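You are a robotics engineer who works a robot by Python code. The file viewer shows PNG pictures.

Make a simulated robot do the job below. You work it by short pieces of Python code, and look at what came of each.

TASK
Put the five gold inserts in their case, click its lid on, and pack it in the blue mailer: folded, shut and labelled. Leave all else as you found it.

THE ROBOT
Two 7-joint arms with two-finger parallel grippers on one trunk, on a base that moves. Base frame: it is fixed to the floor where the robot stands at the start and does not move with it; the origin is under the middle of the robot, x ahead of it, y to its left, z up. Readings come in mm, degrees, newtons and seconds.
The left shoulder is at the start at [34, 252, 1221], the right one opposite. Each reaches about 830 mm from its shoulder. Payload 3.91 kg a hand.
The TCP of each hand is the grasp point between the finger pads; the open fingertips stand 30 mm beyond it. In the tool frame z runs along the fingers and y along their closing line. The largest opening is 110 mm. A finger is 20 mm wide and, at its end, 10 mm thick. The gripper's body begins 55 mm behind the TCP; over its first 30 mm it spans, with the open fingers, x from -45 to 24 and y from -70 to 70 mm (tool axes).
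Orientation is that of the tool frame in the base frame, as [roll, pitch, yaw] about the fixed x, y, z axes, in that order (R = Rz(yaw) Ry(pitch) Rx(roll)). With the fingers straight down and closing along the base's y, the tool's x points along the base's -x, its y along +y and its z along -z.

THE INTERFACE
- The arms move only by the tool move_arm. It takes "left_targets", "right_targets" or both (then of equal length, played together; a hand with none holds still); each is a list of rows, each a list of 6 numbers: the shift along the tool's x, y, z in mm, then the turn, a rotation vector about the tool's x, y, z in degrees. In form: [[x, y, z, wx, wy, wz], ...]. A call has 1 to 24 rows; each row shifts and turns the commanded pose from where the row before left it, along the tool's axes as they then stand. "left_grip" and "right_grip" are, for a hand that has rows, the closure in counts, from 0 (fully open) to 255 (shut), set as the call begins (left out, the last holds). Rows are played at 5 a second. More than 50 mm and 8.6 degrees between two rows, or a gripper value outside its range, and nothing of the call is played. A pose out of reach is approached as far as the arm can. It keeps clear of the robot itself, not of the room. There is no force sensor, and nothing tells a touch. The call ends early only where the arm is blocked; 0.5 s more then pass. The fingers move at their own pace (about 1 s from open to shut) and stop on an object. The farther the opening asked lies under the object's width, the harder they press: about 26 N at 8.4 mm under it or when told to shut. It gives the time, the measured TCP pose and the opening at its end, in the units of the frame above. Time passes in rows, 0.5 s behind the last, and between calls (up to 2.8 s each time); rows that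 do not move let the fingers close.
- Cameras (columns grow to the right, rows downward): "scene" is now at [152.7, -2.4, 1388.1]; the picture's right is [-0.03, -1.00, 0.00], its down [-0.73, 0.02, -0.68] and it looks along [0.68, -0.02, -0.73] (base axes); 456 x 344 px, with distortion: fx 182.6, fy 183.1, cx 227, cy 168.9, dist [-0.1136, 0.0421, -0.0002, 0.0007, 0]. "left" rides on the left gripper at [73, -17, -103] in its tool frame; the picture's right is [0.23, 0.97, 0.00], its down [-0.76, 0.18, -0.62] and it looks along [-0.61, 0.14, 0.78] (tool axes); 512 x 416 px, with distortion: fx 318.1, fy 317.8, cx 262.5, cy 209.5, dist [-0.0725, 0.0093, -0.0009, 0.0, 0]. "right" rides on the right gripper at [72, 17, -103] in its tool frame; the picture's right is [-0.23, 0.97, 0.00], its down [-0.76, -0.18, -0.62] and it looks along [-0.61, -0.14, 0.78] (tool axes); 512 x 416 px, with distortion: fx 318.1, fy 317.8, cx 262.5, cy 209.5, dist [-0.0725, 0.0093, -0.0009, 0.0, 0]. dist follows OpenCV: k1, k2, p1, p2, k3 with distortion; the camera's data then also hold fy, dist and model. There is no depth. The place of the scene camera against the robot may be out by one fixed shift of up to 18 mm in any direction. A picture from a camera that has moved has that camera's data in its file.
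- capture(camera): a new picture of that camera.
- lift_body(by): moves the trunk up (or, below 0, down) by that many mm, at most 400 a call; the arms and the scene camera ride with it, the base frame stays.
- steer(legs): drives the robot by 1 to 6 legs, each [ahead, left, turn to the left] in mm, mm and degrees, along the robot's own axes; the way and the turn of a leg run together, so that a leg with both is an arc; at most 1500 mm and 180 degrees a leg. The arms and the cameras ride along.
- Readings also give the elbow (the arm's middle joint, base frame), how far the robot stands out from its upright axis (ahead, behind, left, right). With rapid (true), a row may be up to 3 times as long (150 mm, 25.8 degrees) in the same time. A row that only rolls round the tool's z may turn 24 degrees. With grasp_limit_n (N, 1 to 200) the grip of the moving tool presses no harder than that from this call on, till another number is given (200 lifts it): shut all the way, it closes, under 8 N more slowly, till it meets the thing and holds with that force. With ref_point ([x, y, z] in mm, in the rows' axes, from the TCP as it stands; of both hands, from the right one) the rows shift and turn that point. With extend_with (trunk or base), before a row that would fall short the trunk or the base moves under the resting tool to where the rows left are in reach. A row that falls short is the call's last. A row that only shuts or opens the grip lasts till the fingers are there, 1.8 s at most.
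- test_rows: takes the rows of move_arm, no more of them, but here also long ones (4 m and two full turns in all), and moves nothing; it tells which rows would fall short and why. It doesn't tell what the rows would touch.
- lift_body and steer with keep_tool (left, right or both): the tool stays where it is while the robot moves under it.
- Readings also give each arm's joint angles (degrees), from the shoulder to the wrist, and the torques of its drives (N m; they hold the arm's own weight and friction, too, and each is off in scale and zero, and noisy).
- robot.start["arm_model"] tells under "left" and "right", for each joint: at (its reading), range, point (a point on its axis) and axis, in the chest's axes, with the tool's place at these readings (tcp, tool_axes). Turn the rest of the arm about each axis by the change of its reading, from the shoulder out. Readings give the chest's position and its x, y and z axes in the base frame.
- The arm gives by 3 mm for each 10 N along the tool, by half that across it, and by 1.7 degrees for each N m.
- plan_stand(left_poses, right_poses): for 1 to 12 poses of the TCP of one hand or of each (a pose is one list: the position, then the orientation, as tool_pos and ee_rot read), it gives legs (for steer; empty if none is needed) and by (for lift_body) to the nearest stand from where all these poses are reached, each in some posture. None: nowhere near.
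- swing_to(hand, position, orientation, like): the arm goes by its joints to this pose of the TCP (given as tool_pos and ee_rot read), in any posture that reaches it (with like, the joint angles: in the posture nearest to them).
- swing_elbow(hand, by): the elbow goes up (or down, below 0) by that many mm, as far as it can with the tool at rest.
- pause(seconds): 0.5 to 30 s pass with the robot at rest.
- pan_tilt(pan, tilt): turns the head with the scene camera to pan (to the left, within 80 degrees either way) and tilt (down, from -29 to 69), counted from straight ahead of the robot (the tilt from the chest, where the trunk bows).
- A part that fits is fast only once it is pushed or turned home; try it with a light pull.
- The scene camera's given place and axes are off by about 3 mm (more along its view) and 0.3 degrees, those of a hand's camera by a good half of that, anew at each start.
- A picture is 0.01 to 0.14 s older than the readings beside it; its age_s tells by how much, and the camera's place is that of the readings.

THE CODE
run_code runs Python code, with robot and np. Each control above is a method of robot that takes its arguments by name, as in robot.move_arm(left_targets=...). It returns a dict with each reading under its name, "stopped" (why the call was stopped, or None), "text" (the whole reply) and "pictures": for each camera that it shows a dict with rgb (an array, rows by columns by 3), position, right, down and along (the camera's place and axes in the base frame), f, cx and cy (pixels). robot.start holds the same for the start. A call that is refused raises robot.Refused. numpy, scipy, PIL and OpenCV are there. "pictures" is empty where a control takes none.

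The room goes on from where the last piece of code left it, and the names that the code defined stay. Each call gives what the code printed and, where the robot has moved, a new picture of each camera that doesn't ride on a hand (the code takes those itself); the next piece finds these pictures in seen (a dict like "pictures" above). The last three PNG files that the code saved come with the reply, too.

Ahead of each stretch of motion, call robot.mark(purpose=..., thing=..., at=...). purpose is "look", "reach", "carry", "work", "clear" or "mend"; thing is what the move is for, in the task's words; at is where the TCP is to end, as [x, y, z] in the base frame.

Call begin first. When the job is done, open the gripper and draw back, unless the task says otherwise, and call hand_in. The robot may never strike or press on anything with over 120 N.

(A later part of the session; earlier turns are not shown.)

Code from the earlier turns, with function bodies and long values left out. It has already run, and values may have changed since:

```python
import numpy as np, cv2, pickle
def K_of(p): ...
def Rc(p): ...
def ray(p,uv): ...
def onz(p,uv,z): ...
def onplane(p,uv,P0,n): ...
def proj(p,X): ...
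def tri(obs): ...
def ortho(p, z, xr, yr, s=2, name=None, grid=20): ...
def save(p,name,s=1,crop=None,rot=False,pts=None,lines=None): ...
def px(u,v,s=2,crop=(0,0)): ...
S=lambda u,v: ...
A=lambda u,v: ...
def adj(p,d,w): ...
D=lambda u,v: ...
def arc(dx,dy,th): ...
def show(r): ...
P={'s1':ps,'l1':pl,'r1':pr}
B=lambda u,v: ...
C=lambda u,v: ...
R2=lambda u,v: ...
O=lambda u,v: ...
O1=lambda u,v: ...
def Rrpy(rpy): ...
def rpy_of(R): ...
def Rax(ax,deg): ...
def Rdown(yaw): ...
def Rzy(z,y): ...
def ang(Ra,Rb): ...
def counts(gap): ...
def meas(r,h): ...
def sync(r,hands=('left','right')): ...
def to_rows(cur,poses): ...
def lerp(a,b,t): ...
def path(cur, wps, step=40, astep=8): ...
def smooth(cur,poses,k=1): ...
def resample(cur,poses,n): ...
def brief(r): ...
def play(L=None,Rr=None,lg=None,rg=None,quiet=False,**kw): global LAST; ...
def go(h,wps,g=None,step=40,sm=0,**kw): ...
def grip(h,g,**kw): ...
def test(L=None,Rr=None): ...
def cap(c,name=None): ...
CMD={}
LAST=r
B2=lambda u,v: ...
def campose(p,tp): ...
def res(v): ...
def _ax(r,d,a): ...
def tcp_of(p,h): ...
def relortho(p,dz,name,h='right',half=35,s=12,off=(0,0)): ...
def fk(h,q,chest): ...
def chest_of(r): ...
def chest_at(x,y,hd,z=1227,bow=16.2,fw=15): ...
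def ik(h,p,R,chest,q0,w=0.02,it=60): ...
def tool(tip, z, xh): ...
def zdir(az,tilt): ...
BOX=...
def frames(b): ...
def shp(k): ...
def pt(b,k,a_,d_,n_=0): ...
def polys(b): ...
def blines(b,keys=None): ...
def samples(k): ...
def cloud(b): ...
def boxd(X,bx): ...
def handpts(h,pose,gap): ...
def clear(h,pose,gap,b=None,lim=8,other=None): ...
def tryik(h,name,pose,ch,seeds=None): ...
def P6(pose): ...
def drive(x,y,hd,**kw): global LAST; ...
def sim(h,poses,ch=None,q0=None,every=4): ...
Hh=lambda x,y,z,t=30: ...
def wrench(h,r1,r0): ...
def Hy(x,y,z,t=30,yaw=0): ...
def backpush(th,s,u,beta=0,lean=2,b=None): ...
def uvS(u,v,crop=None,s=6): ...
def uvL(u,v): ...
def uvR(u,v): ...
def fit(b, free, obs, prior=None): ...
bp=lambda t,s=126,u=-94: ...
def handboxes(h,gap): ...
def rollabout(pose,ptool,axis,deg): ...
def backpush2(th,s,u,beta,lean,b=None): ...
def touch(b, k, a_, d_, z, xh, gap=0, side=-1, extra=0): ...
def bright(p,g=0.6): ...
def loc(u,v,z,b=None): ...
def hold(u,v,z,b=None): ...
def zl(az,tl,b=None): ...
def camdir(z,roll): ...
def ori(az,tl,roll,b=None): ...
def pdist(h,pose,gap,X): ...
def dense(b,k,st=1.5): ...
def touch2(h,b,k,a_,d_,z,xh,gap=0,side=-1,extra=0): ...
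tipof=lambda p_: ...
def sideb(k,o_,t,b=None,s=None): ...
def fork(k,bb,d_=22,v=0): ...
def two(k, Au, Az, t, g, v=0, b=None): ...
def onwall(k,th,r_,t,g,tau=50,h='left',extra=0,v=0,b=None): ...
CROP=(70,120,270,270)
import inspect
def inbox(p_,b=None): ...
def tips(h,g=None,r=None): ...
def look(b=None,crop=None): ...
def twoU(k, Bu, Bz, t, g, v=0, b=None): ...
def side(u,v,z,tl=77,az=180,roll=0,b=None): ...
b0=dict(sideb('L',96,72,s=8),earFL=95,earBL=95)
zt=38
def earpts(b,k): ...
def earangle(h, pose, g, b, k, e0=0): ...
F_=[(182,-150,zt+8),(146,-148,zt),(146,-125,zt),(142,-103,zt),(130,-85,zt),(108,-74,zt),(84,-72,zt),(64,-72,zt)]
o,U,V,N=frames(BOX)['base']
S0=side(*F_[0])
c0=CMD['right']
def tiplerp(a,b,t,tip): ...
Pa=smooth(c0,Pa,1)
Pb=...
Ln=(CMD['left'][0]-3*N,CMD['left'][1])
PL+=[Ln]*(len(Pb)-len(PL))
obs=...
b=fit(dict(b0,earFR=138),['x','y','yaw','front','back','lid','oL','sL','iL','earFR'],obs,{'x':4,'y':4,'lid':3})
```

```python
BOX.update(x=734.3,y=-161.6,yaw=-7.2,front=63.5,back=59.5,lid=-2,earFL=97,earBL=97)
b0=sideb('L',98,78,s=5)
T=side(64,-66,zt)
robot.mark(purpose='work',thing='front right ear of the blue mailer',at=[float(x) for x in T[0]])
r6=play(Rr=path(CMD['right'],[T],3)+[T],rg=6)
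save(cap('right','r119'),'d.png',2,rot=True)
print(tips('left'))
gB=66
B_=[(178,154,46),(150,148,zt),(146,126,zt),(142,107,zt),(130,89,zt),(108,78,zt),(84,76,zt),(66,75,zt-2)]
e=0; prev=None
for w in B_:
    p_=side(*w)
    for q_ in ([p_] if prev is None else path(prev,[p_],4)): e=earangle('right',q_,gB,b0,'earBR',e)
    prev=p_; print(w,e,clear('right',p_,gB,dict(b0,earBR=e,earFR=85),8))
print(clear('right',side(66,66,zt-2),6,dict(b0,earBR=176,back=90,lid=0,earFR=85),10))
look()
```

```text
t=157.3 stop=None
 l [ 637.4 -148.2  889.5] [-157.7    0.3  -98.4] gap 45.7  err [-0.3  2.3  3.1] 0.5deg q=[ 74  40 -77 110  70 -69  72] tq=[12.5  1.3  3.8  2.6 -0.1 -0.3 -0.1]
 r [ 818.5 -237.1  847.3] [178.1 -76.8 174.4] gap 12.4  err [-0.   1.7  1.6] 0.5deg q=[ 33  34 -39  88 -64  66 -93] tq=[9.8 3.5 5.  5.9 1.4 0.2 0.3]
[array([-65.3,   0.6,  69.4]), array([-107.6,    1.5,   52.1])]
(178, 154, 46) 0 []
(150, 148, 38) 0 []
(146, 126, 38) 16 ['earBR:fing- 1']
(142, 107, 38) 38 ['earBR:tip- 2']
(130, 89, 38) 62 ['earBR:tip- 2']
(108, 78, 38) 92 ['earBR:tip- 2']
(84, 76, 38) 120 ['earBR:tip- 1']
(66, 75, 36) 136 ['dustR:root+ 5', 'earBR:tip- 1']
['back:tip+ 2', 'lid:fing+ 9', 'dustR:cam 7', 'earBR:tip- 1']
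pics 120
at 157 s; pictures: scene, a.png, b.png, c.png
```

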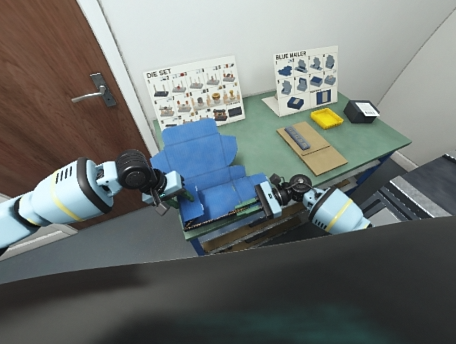

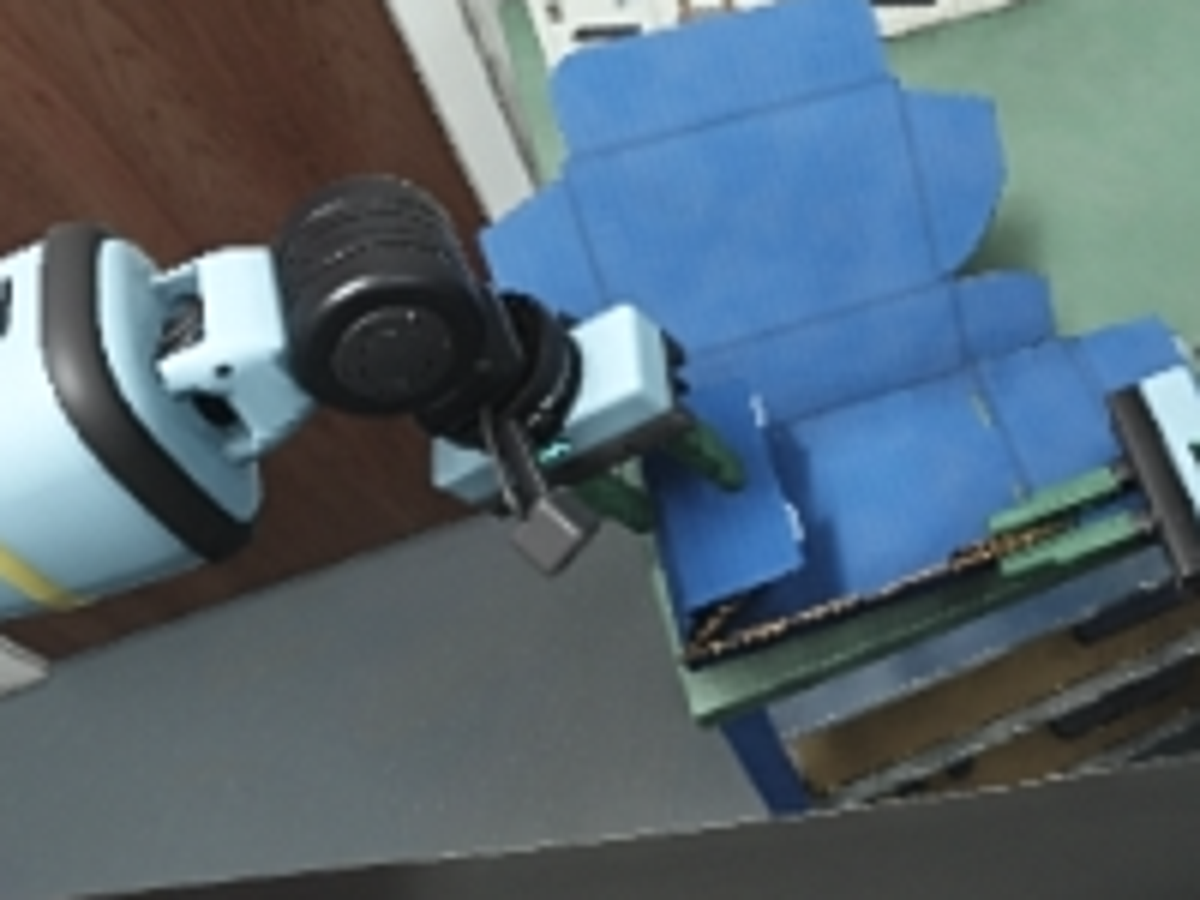

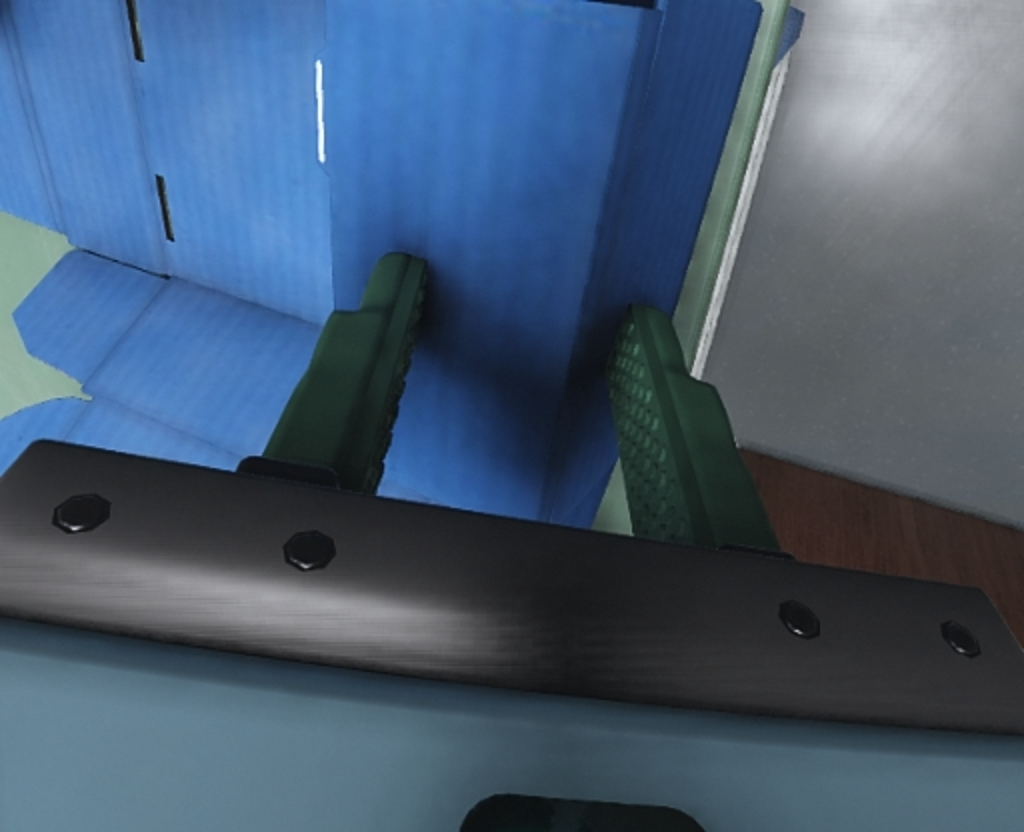

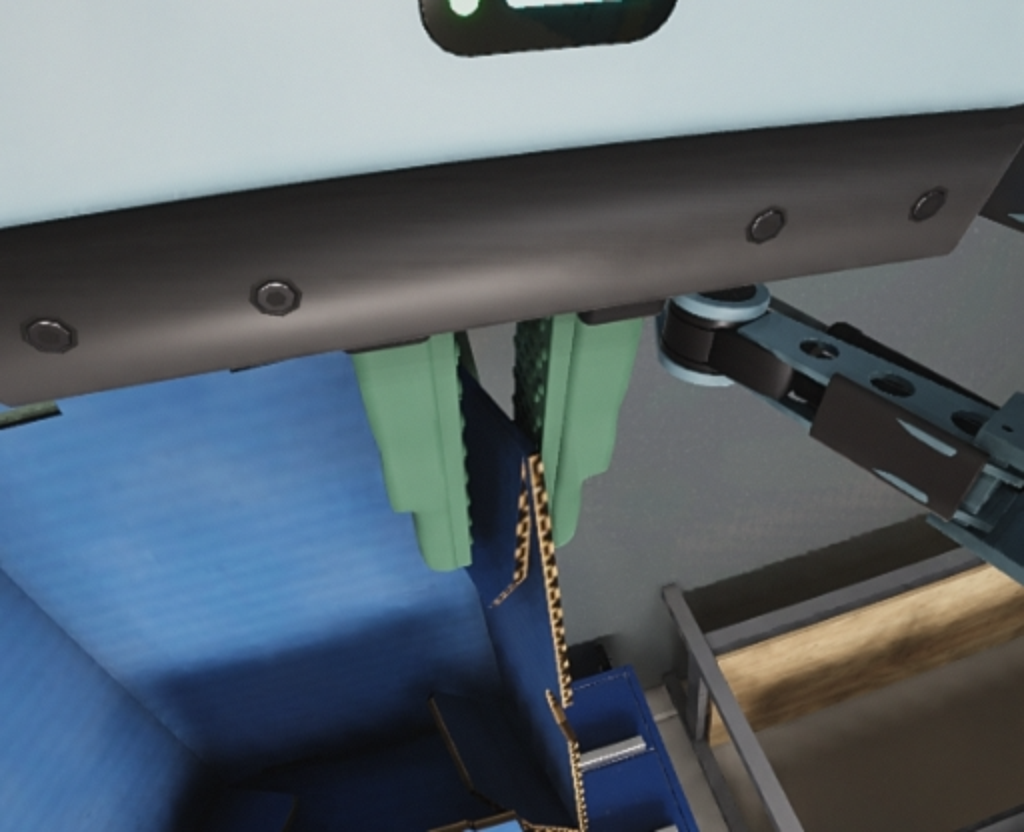

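```python
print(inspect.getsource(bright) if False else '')
def big(p,name,crop,s,g=0.55,rot=False,lines=None):
    q=dict(p); q['rgb']=(255*(p['rgb']/255.)**g).astype(np.uint8); save(q,name,s,crop,rot,lines=lines)
big(P['r120'],'a.png',(160,0,512,200),3.5)
big(P['r116'],'b.png',(160,0,512,200),3.5)
big(P['s120'],'c.png',(160,165,240,240),12,.7)
```

```text
at 157 s; pictures: a.png, b.png, c.png
```

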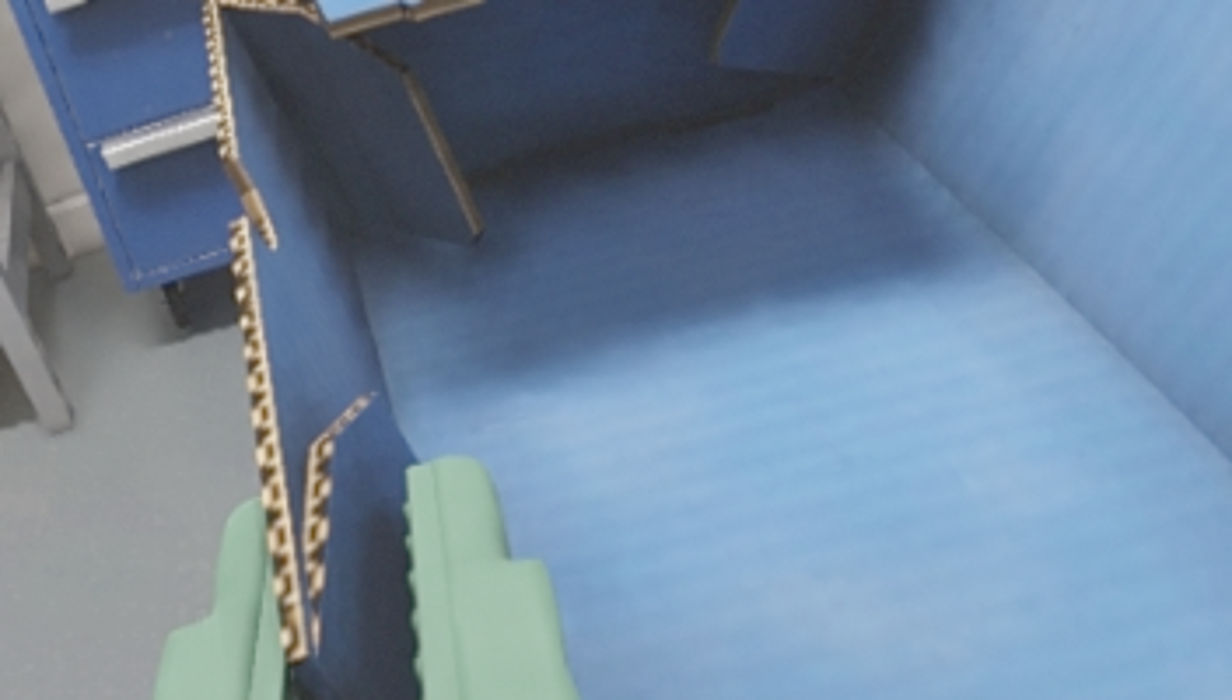

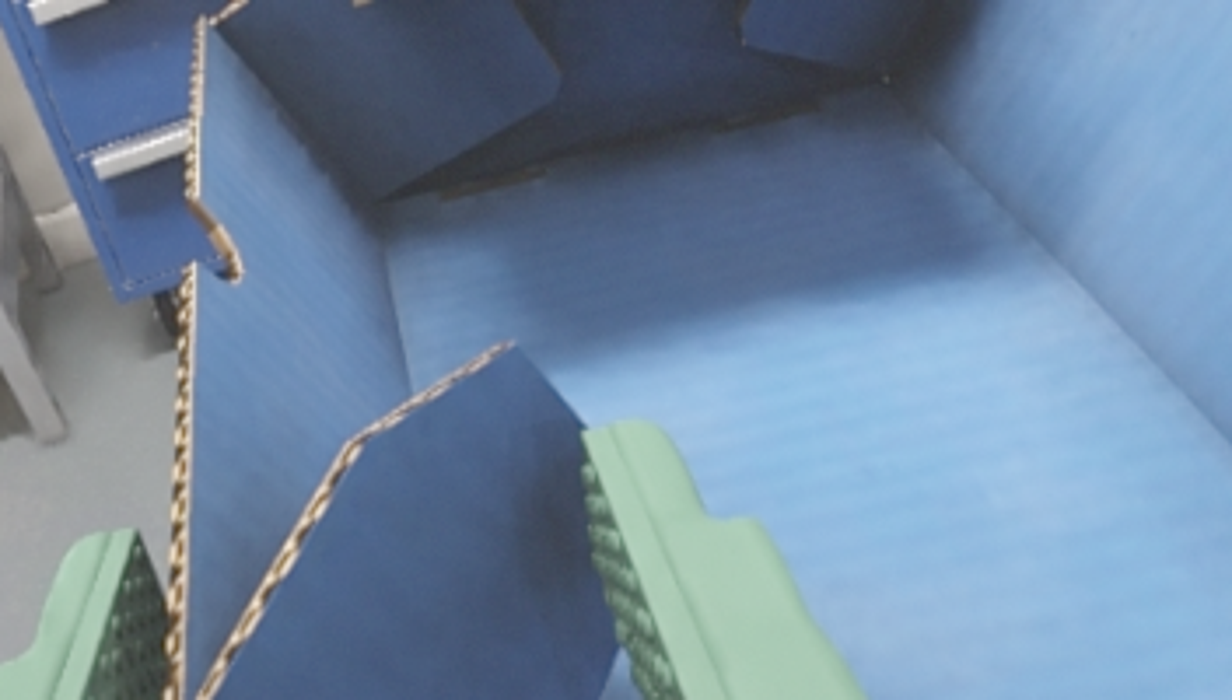

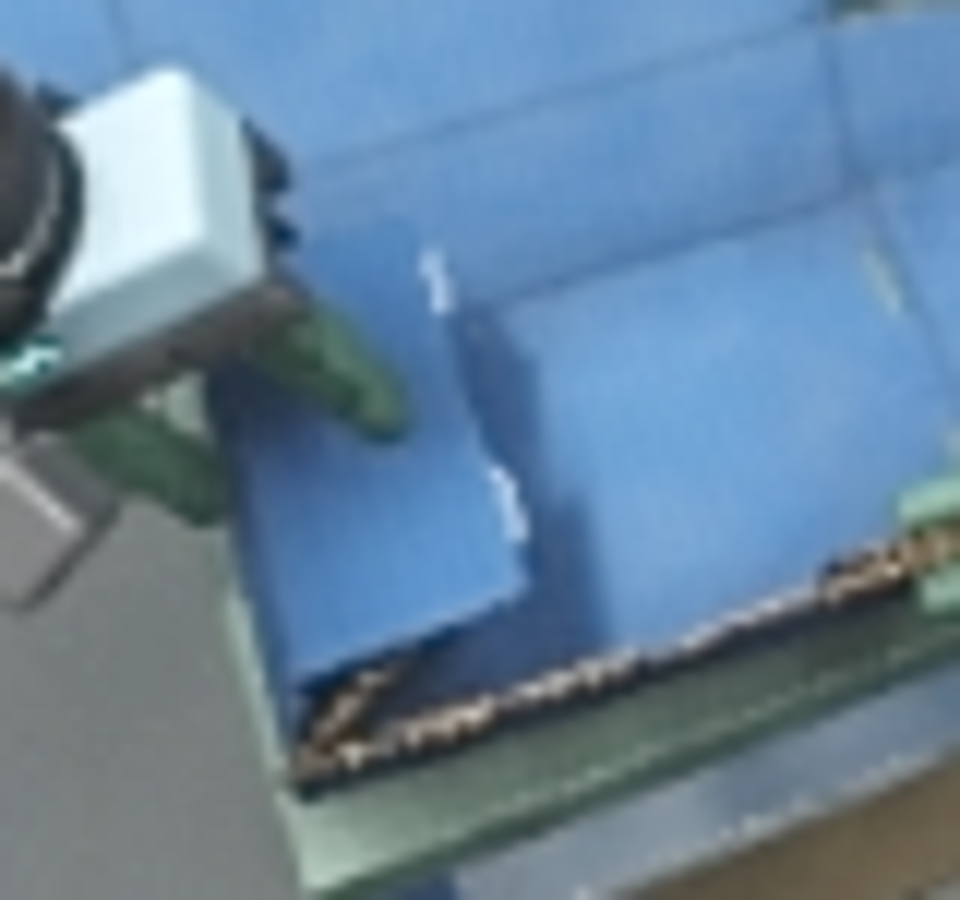

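```python
uB=lambda u,v: px(u,v,3.5,(160,0))
obs=[('s120','lid',-97.5,130,uvS(566,160)),('s120','lid',97.5,130,uvS(896,78)),('s120','front',-105.2,62,uvS(688,654)),('s120','iL',-60.5,61.5,uvS(804,563)),('s120','dustL',104,54,uvS(479,231)),('s120','base',107.5,67,uvS(973,366)),
('l120','base',107.5,67,uvL(168,276)),('l120','lid',97.5,0,uvL(92,399)),('l120','oR',68,63.5,uvL(66,236)),
('l120','iL',-64,0,uvL(642,8)),('l120','iL',-24,64.5,uvL(322,162)),('l120','iL',-45,64.5,uvL(319,62)),
('r120','front',105.2,62,uB(297,657)),('r120','earFR',58,38,uB(320,445)),('r120','earFR',46,62,uB(376,396)),('r120','front',-105.2,62,uB(211,2)),
('r120','earFL',46,62,uB(404,69)),('r120','earFL',5,62,uB(480,235)),('r120','iL',-60.5,61.5,uB(332,34)),('r120','earBL',5,61,uB(717,62))]
b=fit(dict(b0,earFR=165,front=78,earFL=140,earBL=110,yaw=-2),['x','y','yaw','z','rx','front','back','lid','oL','sL','iL','earFR','earFL','earBL'],obs,{'x':8,'y':8,'lid':3,'z':2,'rx':2})
for k,a_,d_ in(('earFL',58,38),('earFL',46,62),('earBL',58,38),('earBL',46,62),('iL',-64,0),('iL',-60.5,61.5),('sL',0,0)): print(k,inbox(pt(b,k,a_,d_),b))
big(P['r120'],'a.png',(160,0,512,200),3.5,lines=blines(b)); save(P['s120'],'b.png',6,CROP,lines=blines(b))
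```

```text
{'x': '730.5±1.8', 'y': '-154.5±1.3', 'yaw': '-2.8±0.2', 'z': '0.4±1.1', 'rx': '-0.1±0.5', 'front': '74.8±0.8', 'back': '60.9±1.0', 'lid': '-3.5±2.4', 'oL': '98.4±4.2', 'sL': '5.8±44.0', 'iL': '75.8±40.3', 'earFR': '169.4±0.9', 'earFL': '147.1±0.9', 'earBL': '120.9±1.3'} res [0.8 1.2 2.2 0.5 0.7 0.4 1.  1.6 2.9 0.2 1.  0.2 1.1 0.7 1.3 0.8 0.2 1.1 0.6 0.3]
earFL [-73.3 -62.3  61.4]
earFL [-53.1 -46.5  53.2]
earBL [-85.7  66.7  66.5]
earBL [-73.4  42.8  66.1]
iL [-96.6 -64.   69.1]
iL [-35.1 -60.5  69.1]
sL [-98.2   0.   62.8]
at 157 s; pictures: a.png, b.png
```

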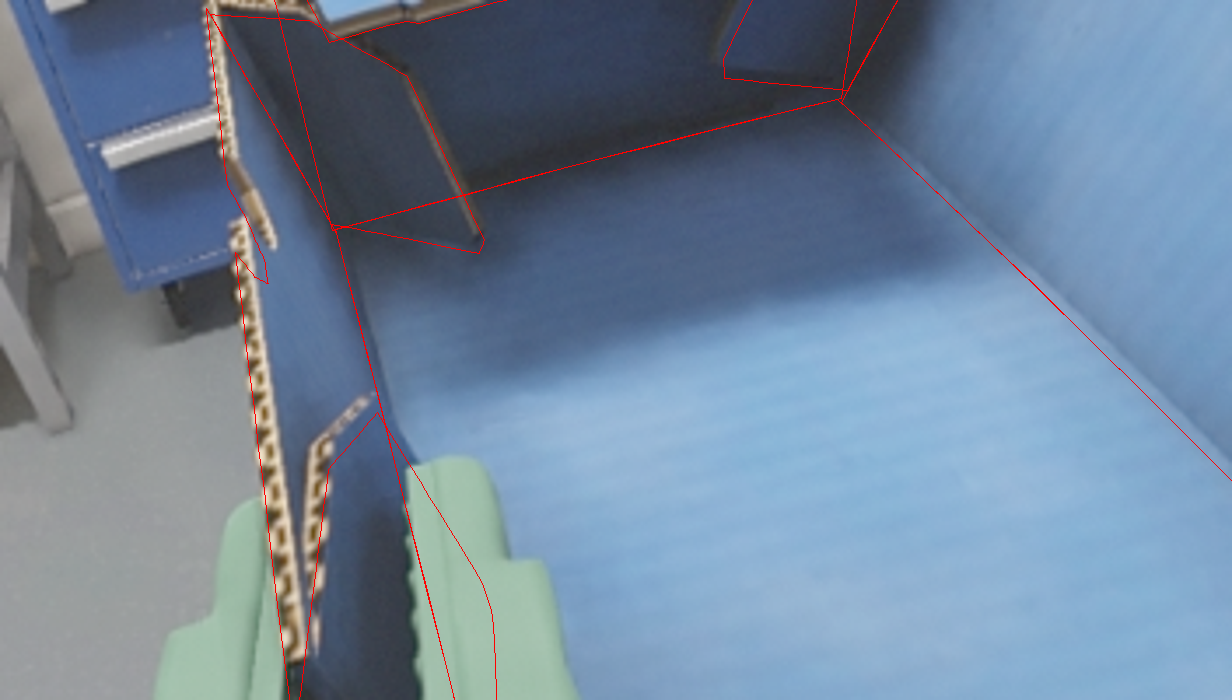

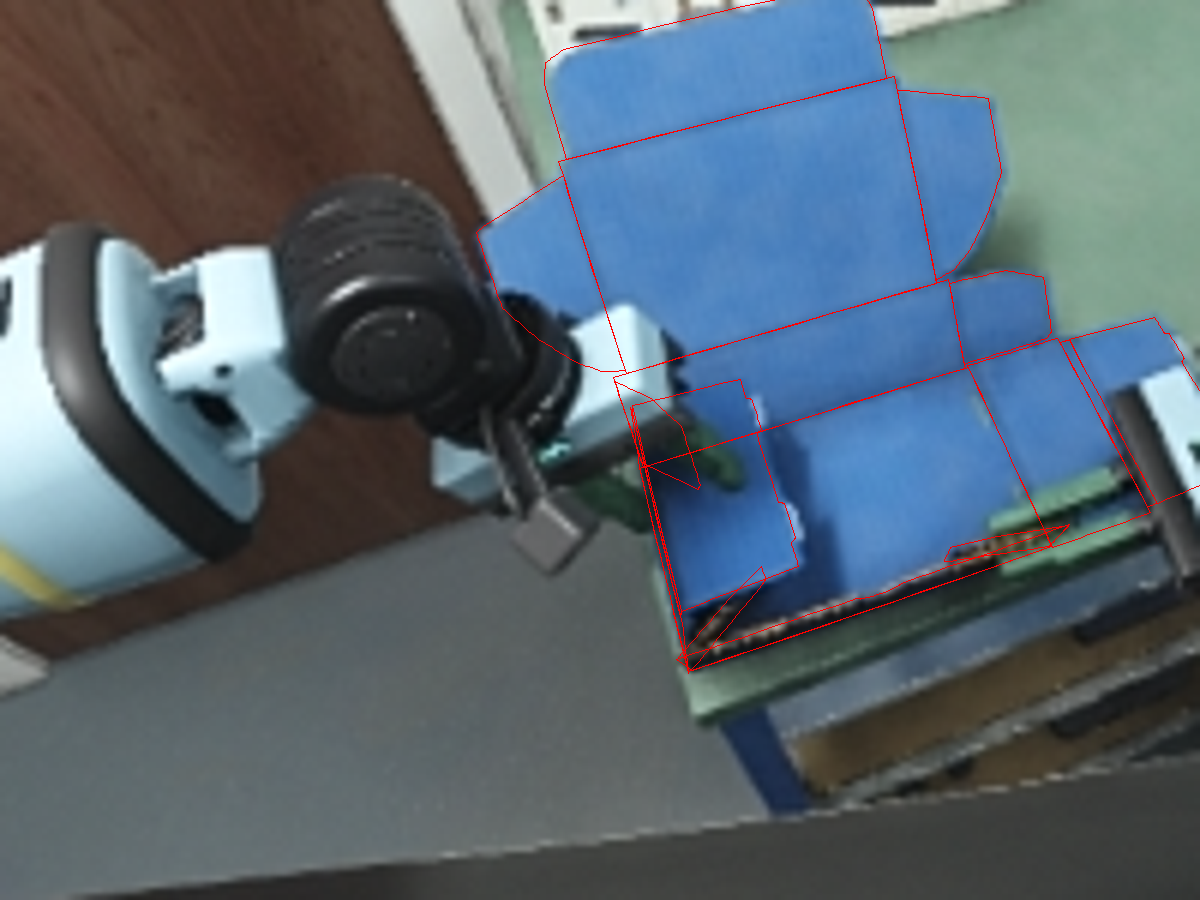

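```python
T=twoU('L',72,82,26,45)
robot.mark(purpose='mend',thing='left side wall of the blue mailer',at=[float(x) for x in T[0]])
r7=play(L=path(CMD['left'],[(*T,6,4)]))
print(tips('left'),tips('right'))
k=look(); big(P['r'+k],'c.png',(160,0,512,260),3.5)
```

```text
t=158.3 stop=None
 l [ 628.6 -147.8  897.6] [-154.2    0.2  -97.2] gap 44.9  err [-1.2  0.6 -2.5] 0.3deg q=[ 73  43 -76 112  72 -65  72] tq=[14.2  0.3  6.8  3.8  0.1  0.8 -0.2]
 r [ 818.1 -236.8  847.8] [179.6 -77.  172.9] gap 8.2  err [-0.4  2.   2.1] 0.3deg q=[ 33  34 -39  88 -64  66 -92] tq=[10.3  3.9  4.8  5.2  1.   0.1  0.1]
[array([-73.3,   0.5,  79.4]), array([-113.8,    0.6,   59.8])] [array([ 63.3, -68. ,  40. ]), array([ 63.4, -59.8,  40.1])]
pics 123
at 159 s; pictures: scene, a.png, b.png, c.png
```

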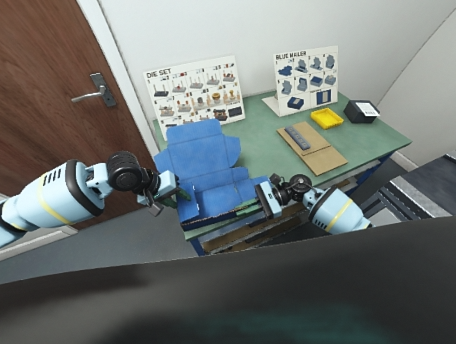

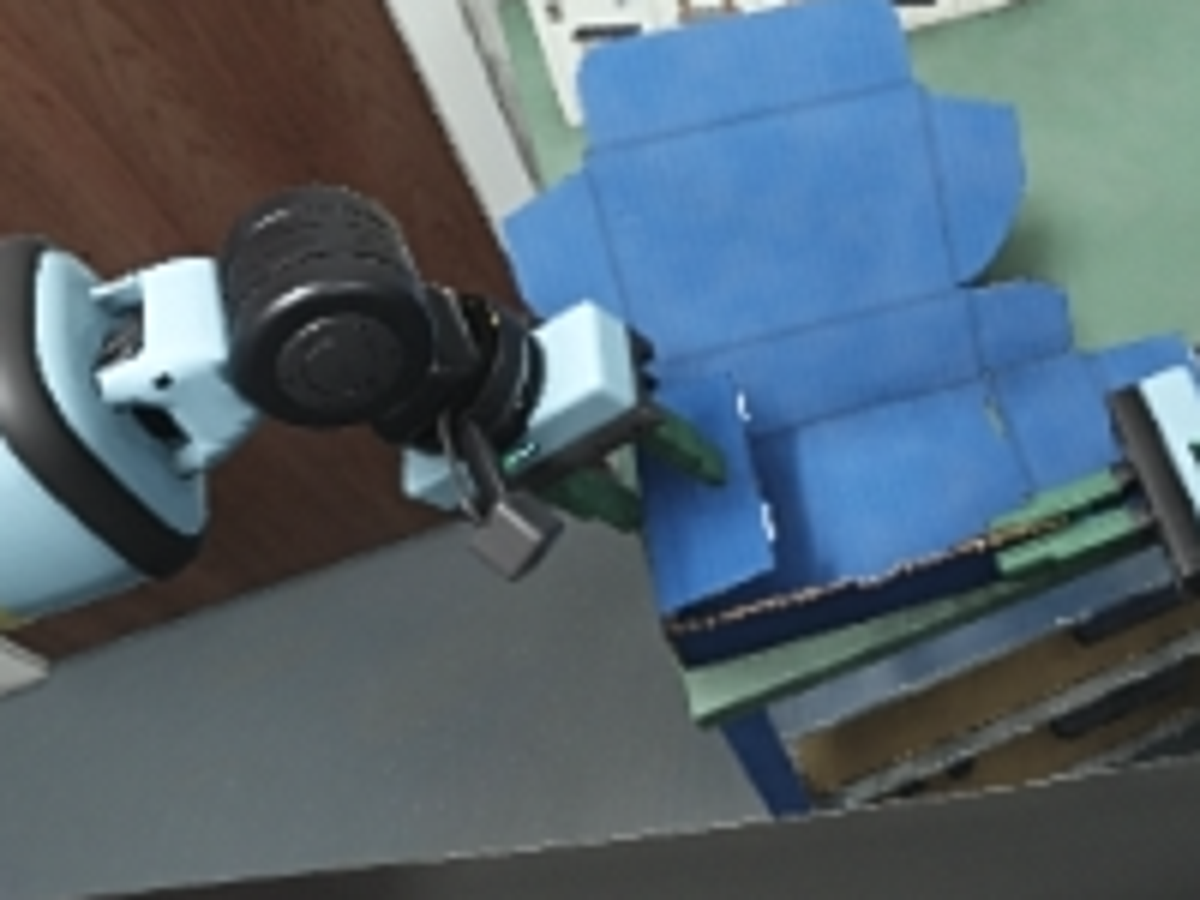

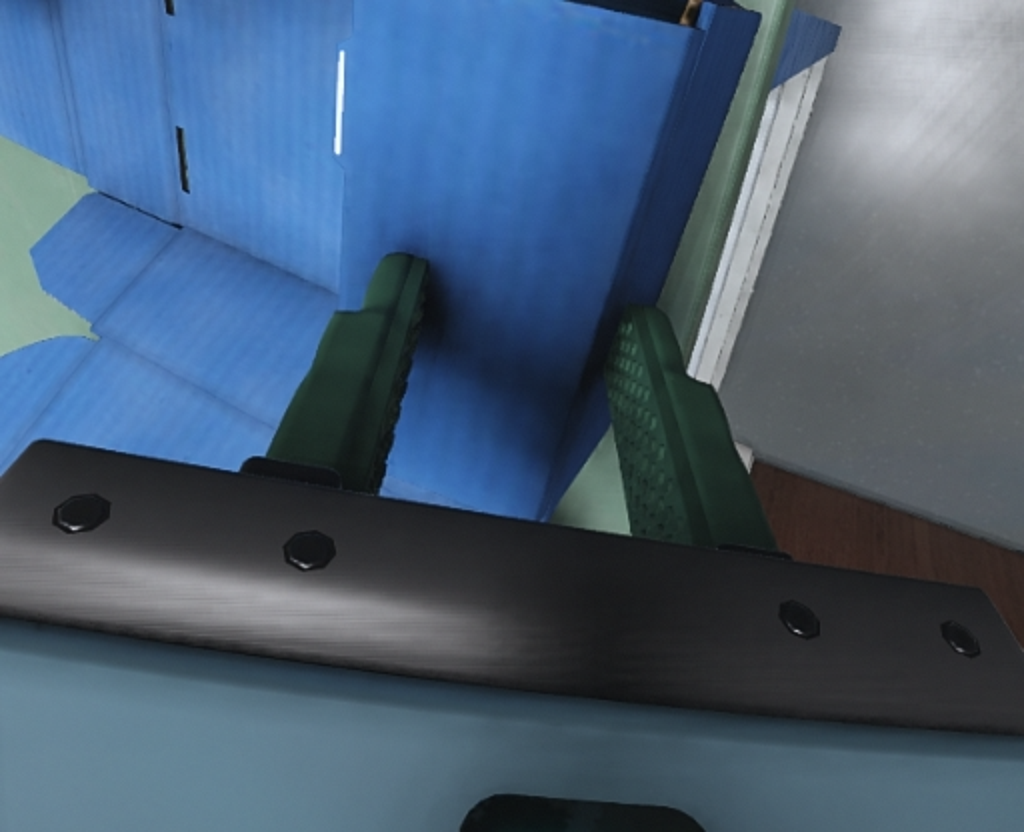

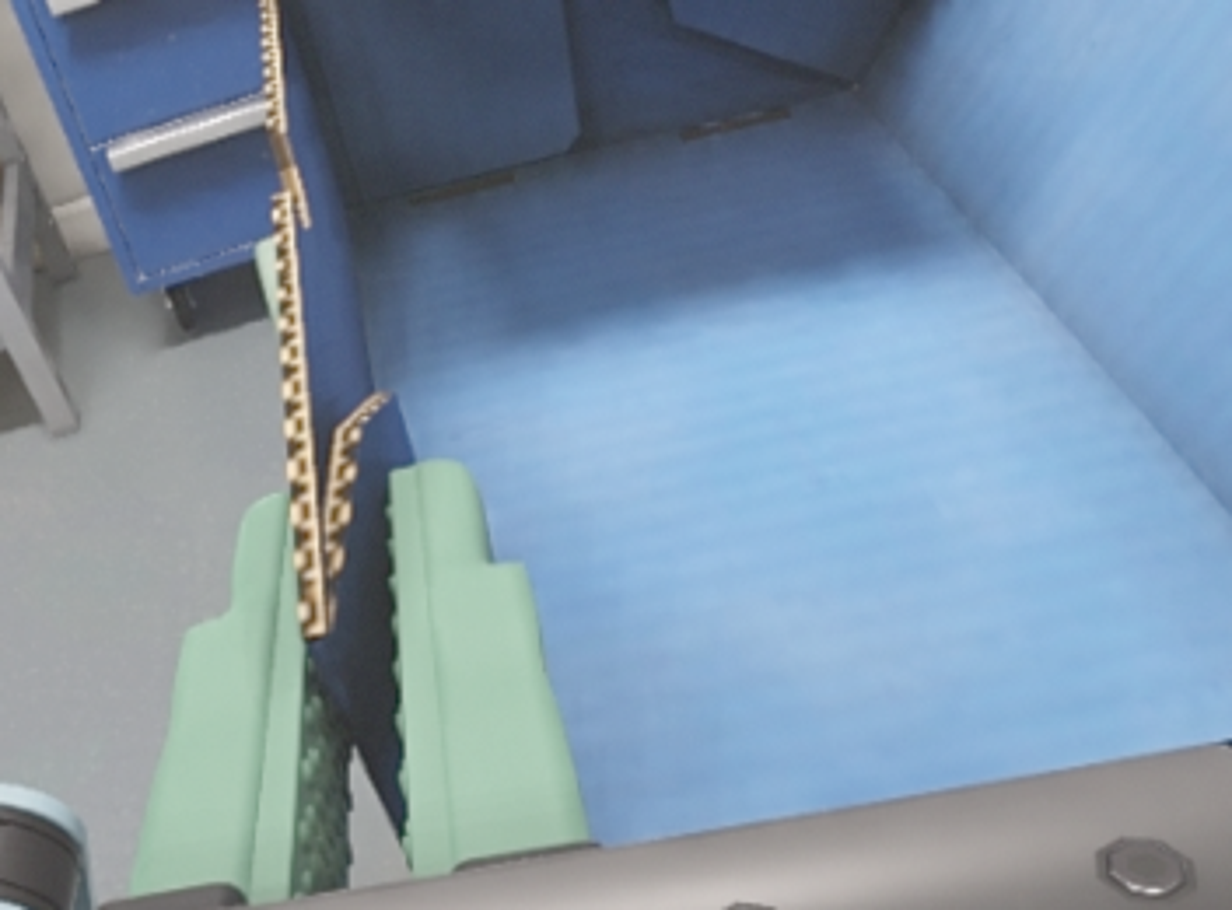

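```python
obs=[('s123','lid',-97.5,130,uvS(589,153)),('s123','lid',97.5,130,uvS(919,84)),('s123','dustL',104,54,uvS(503,220)),('s123','base',107.5,67,uvS(988,378)),('s123','iL',-60.5,61.5,uvS(775,568)),
('l123','base',107.5,67,uvL(182,227)),('l123','lid',97.5,0,uvL(100,338)),('l123','oR',68,63.5,uvL(82,176)),('l123','oL',-68,0,uvL(759,13)),('l123','oL',-68,63.5,uvL(703,2)),
('l123','iL',-64,0,uvL(694,28)),('l123','iL',-24,64.5,uvL(337,154)),('l123','iL',-45,64.5,uvL(342,52)),
('r123','front',105.2,62,uB(316,632)),('r123','base',-107.5,67,uB(857,88)),('r123','earBL',5,61,uB(673,22)),('r123','earFL',5,61,uB(575,143))]
b=fit(dict(b0,front=87,earFL=90,earBL=90,oL=88),['x','y','yaw','front','back','lid','oL','sL','iL','earFL','earBL'],obs,{'x':8,'y':8,'lid':3,'sL':10})
BOX.update({k:b[k] for k in('x','y','yaw','back','lid')}); print(tips('left'),tips('right'))
b0=dict(b,front=65,earFR=88)
T=twoU('L',75,69,24,45)
W=[side(64,-66,zt),side(66,-74,zt),side(100,-74,zt+1),side(138,-60,zt+4),side(182,20,48),side(184,130,48),side(172,152,42)]
Pc=[CMD['right']]*2+smooth(CMD['right'],path(CMD['right'],W,45),1)
PL=path(CMD['left'],[(*T,6,4)]); PL+=[T]*(len(Pc)-len(PL))
for p_ in Pc[5:]: print(inbox(tipof(p_)),clear('right',p_,66,b0,8))
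test(L=PL,Rr=Pc); q=sim('right',Pc+[side(*w) for w in B_[1:]],every=3)
```

```text
{'x': '730.4±1.5', 'y': '-159.7±1.2', 'yaw': '-6.4±0.2', 'front': '87.7±1.3', 'back': '60.4±1.1', 'lid': '-6.2±3.2', 'oL': '91.1±0.7', 'sL': '-4.9±5.2', 'iL': '82.9±4.7', 'earFL': '94.1±3.4', 'earBL': '101.5±2.3'} res [1.4 0.7 0.7 0.6 0.4 1.4 1.6 4.2 0.4 0.4 0.4 0.3 1.4 0.3 1.  0.8 0.3]
[array([-69.3,   0.1,  79.4]), array([-109.7,    0.8,   59.8])] [array([ 66.4, -70.4,  40. ]), array([ 66.5, -62.2,  40.1])]
[132.2 -56.8  41.7] []
[152.7 -33.3  44. ] []
[167.3  -6.7  46. ] []
[178.5  22.5  47.5] []
[182.7  56.7  48. ] []
[183.3  93.3  48. ] []
[180.8 126.3  46.5] []
[172. 152.  42.] []
right hand would fall short: row 11, 12, 13 (row 11: the arm is stretched; short by 14.0 mm and 0.0 degrees; the last pose is in reach with the trunk moved by -200.0 mm; with extend_with the robot looks for a place from which the rows are in reach)
   0 [ 34  34 -40  88 -63  66 -93] el [1067 -557  954] 
   3 [ 34  35 -41  88 -62  66 -94] el [1074 -557  959] 
   6 [  42   37  -40   74  -55   77 -100] el [1091 -530  981] 
   9 [  61   25  -45   39  -55   90 -109] el [1055 -422 1016] 
   10 [  75   12  -49    4  -57   99 -122] el [ 997 -345 1066] ERR 9
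   11 [  76   11  -49    4  -57   97 -121] el [ 993 -340 1073] ERR 30
   12 [  77   10  -48    4  -57   95 -120] el [ 987 -336 1076] ERR 47
   13 [  76    8  -48    4  -57   93 -120] el [ 976 -334 1072] ERR 41
   14 [  75    8  -49    4  -57   94 -121] el [ 976 -336 1067] ERR 25
   15 [  74    8  -49    4  -57   95 -122] el [ 976 -339 1062] ERR 12
   18 [  61   18  -50   41  -55   80 -107] el [1015 -402 1005] 
   19 [  61   17  -51   43  -54   77 -106] el [1010 -403 1002]
at 159 s; pictures: scene
```

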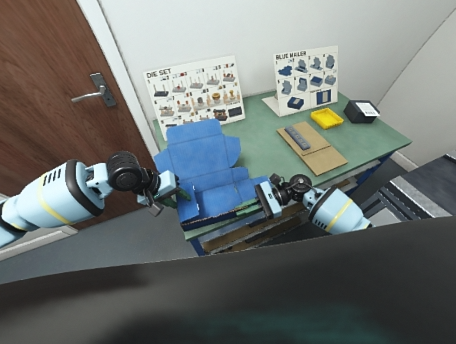

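```python
def sideF(u,v,z,tl,az,g,s=-1,b=None):
    # pose given the tip (pad corner) of the near (s=-1) or far (+1) finger
    p_=side(u,v,z,tl,az,0,b); y=p_[1][:,1]; y=y*np.sign(y@frames(b or BOX)['base'][2])
    return (p_[0]-s*y*g/2,p_[1])
gB=66
Wgo=[side(64,-66,zt),side(66,-74,zt),side(100,-74,zt+1),side(138,-62,zt+4,75,176),sideF(182,0,46,70,164,gB),sideF(184,100,42,66,152,gB),sideF(172,122,38,66,150,gB)]
Wsw=[sideF(152,122,36,66,150,gB),sideF(146,100,37,68,156,gB),sideF(142,78,38,71,163,gB),sideF(130,57,38,74,171,gB),sideF(108,45,38,77,178,gB),sideF(84,43,37,77,180,gB),sideF(66,42,36,77,180,gB)]
Pc=[CMD['right']]*2+smooth(CMD['right'],path(CMD['right'],Wgo,45),1)
for p_ in Pc[5:]: print(inbox(tipof(p_)),clear('right',p_,66,b0,8))
e=0; prev=Pc[-1]
for p_ in Wsw:
    for q_ in path(prev,[p_],4): e=earangle('right',q_,gB,b0,'earBR',e)
    prev=p_; print(e,clear('right',p_,gB,dict(b0,earBR=e),8))
Pd=smooth(Pc[-1],path(Pc[-1],Wsw,20),1)
test(Rr=Pc[2:]+Wsw); q=sim('right',Pc+Wsw,every=3)
```

```text
[132.8 -57.2  41.6] []
[155.5 -30.7  43.3] []
[173.2   0.5  44.7] []
[187.3  32.1  45.3] []
[193.8  64.3  44.7] []
[196.6  96.7  43.3] []
[196.  126.4  41.3] []
[188.5 150.6  38. ] []
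0 ['earBR:fing- 5']
18 ['earBR:fing- 1']
38 ['earBR:fing- 2']
64 ['earBR:tip- 1']
92 ['earBR:tip- 2']
122 ['earBR:tip- 2']
138 ['dustR:root+ 5', 'earBR:tip- 2']
every row is in reach
   0 [ 34  34 -40  88 -63  66 -93] el [1067 -557  954] 
   3 [ 34  35 -41  88 -62  66 -94] el [1074 -557  959] 
   6 [ 37  41 -37  83 -58  67 -94] el [1102 -559  983] 
   9 [ 47  37 -39  71 -62  61 -89] el [1096 -509  995] 
   12 [ 56  28 -42  56 -67  54 -85] el [1066 -448 1004] 
   15 [ 56  26 -42  54 -61  66 -95] el [1055 -445  997] 
   18 [  61   17  -47   41  -57   81 -106] el [1012 -403 1003] 
   19 [  60   16  -49   43  -57   78 -105] el [1008 -403  999]
at 159 s; pictures: scene
```

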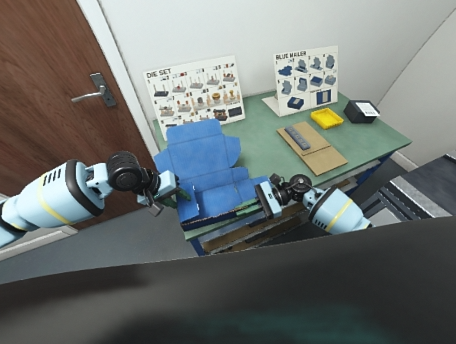

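```python
T=twoU('L',75,69,24,45)
robot.mark(purpose='work',thing='blue mailer (hold it down)',at=[float(x) for x in T[0]])
r8=play(L=path(CMD['left'],[(*T,7,4)]),quiet=True); print(tips('left'))
robot.mark(purpose='reach',thing='back right ear of the blue mailer',at=[float(x) for x in Pc[-1][0]])
r9=play(Rr=Pc[2:],rg=gB)
print(tips('left'),tips('right'))
k=look(b0)
```

```text
[array([-69.5,   0.7,  76.8]), array([-112. ,    1.3,   56.8])]
t=163.0 stop=None
 l [ 625.8 -147.7  894. ] [-154.8    0.1  -96.7] gap 46.3  err [2.4 0.  5.7] 1.2deg q=[ 73  43 -76 112  71 -65  72] tq=[11.   3.4  2.8  0.1 -0.7 -1.2 -0. ]
 r [958.2 -47.6 852.3] [-179.9  -66.2  143.7] gap 66.1  err [ 1.6 -0.4  1.1] 0.3deg q=[ 55  27 -38  56 -71  57 -85] tq=[16.9  4.   5.3  4.6  0.8  0.  -0.1]
[array([-71.6,   0.2,  75.7]), array([-113.5,    0.4,   56. ])] [array([173.7, 121.7,  39.2]), array([206.5, 179. ,  39.2])]
pics 126
at 163 s; pictures: scene, a.png, b.png, c.png
```

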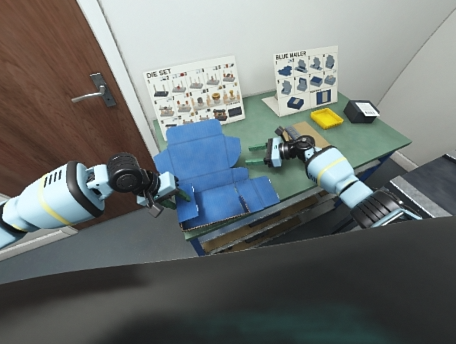

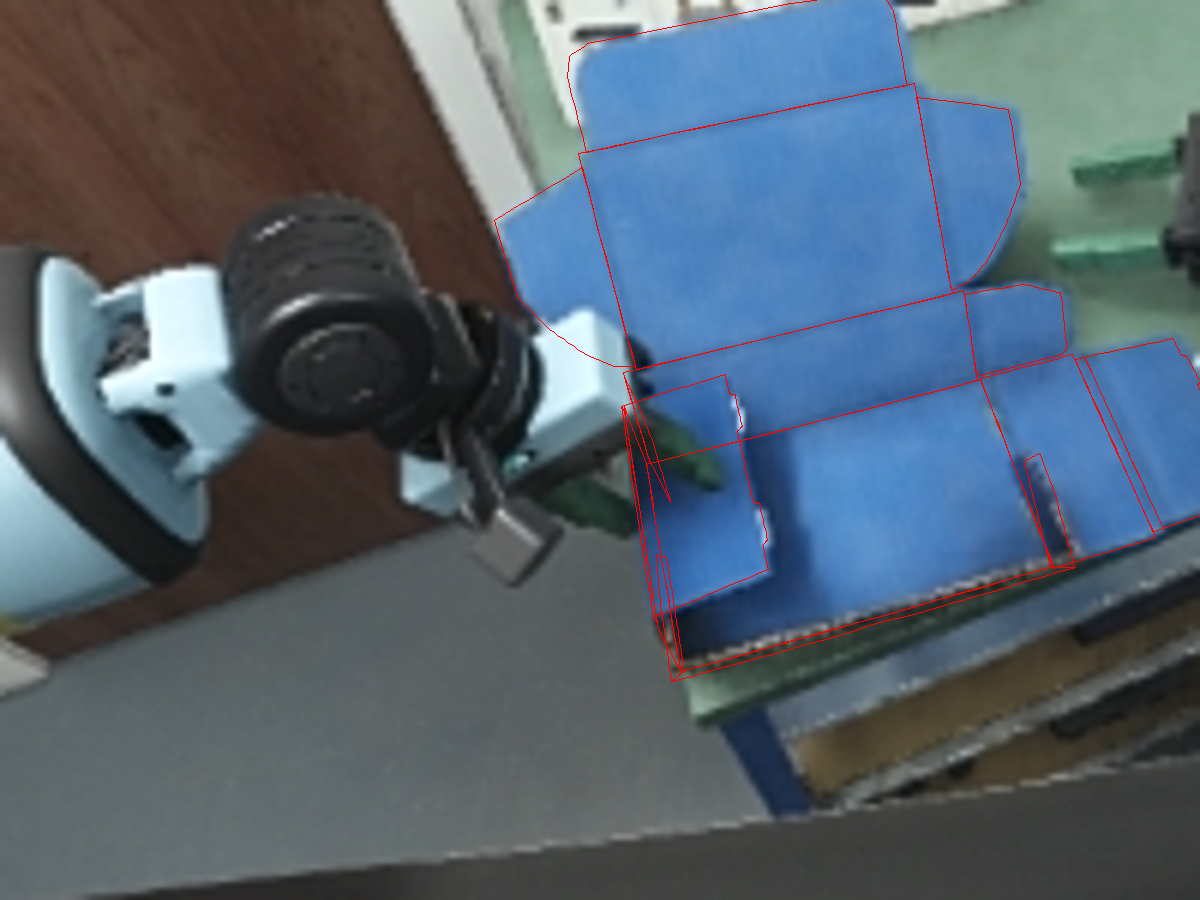

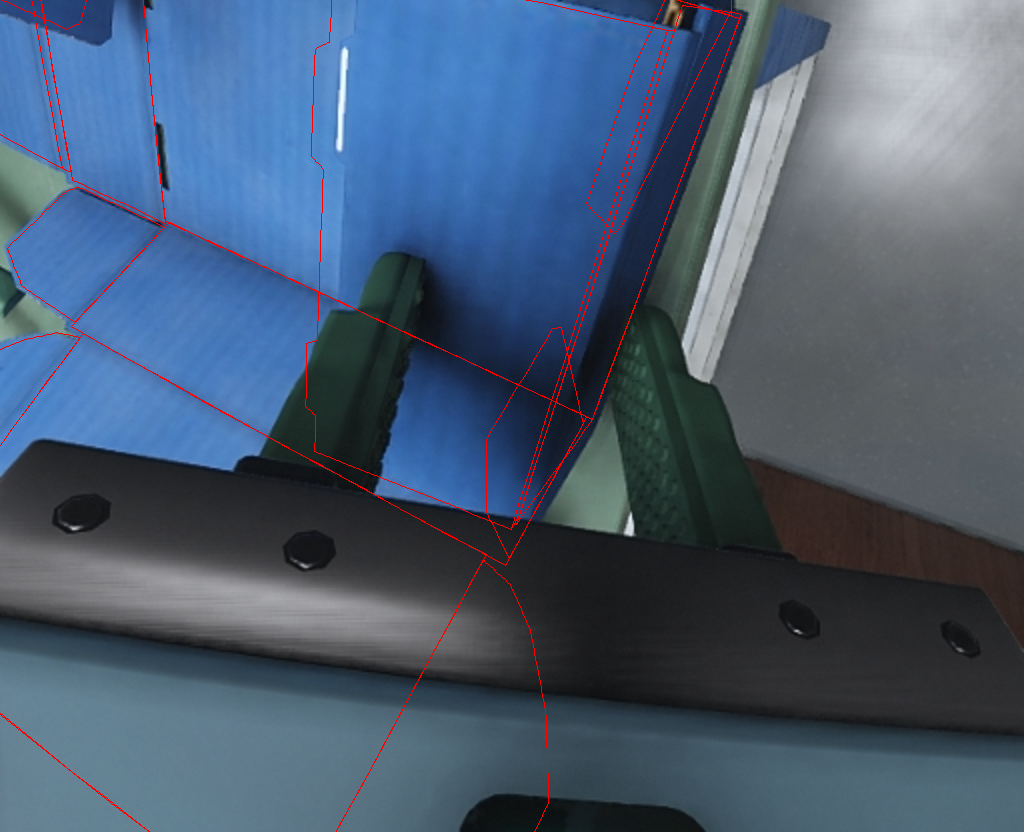

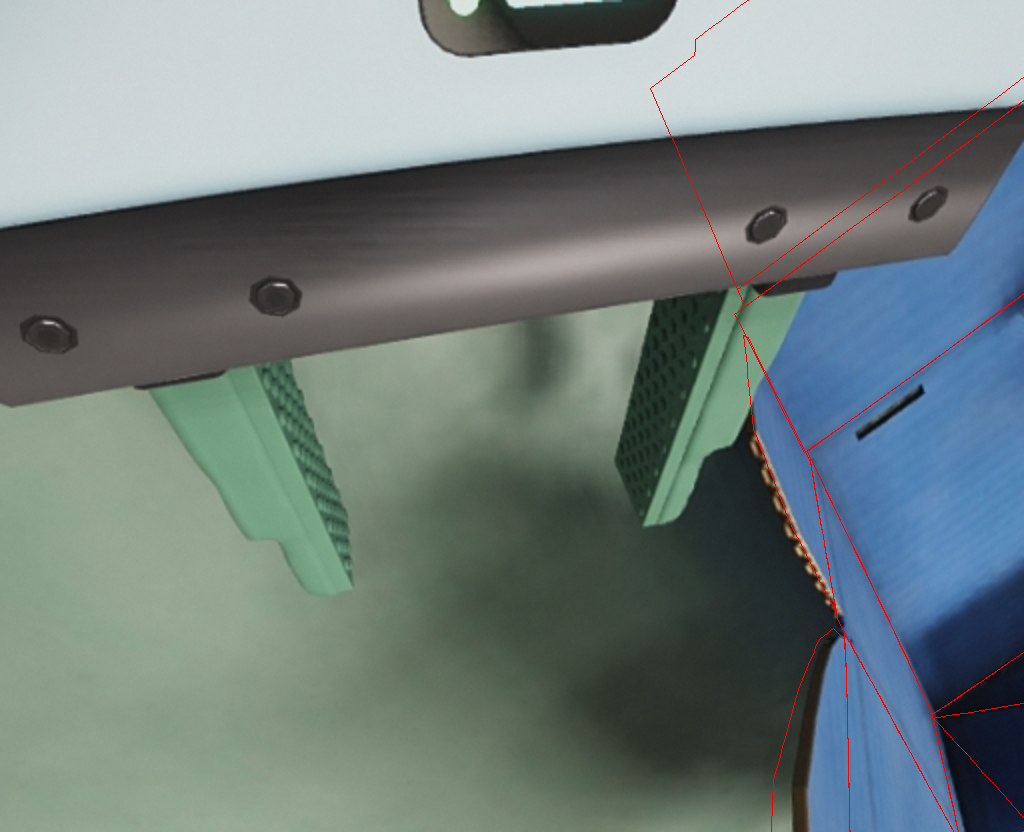

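```python
robot.mark(purpose='work',thing='back right ear of the blue mailer',at=[float(x) for x in Pd[-1][0]])
r10=play(Rr=Pd)
print(tips('left'),tips('right'))
k=look(dict(b0,earBR=136,front=70,earFR=98))
```

```text
t=165.6 stop=None
 l [ 627.1 -147.7  892.1] [-155.     0.2  -96.7] gap 46.1  err [3.7 0.  3.8] 1.1deg q=[ 73  43 -77 112  71 -65  72] tq=[11.   2.   3.2  1.  -0.7 -0.9 -0.1]
 r [832.8 -96.3 845.2] [179.4 -76.9 174.3] gap 66.1  err [-0.6 -0.6  1.5] 0.2deg q=[  58   15  -41   43  -64   81 -104] tq=[16.3  0.8  4.2  5.1  1.   0.1 -0. ]
[array([-70.5,   0.3,  73.7]), array([-112.3,    0.6,   54.2])] [array([65.5, 41.3, 37.3]), array([ 65.4, 107.4,  37.5])]
pics 129
at 166 s; pictures: scene, a.png, b.png, c.png
```

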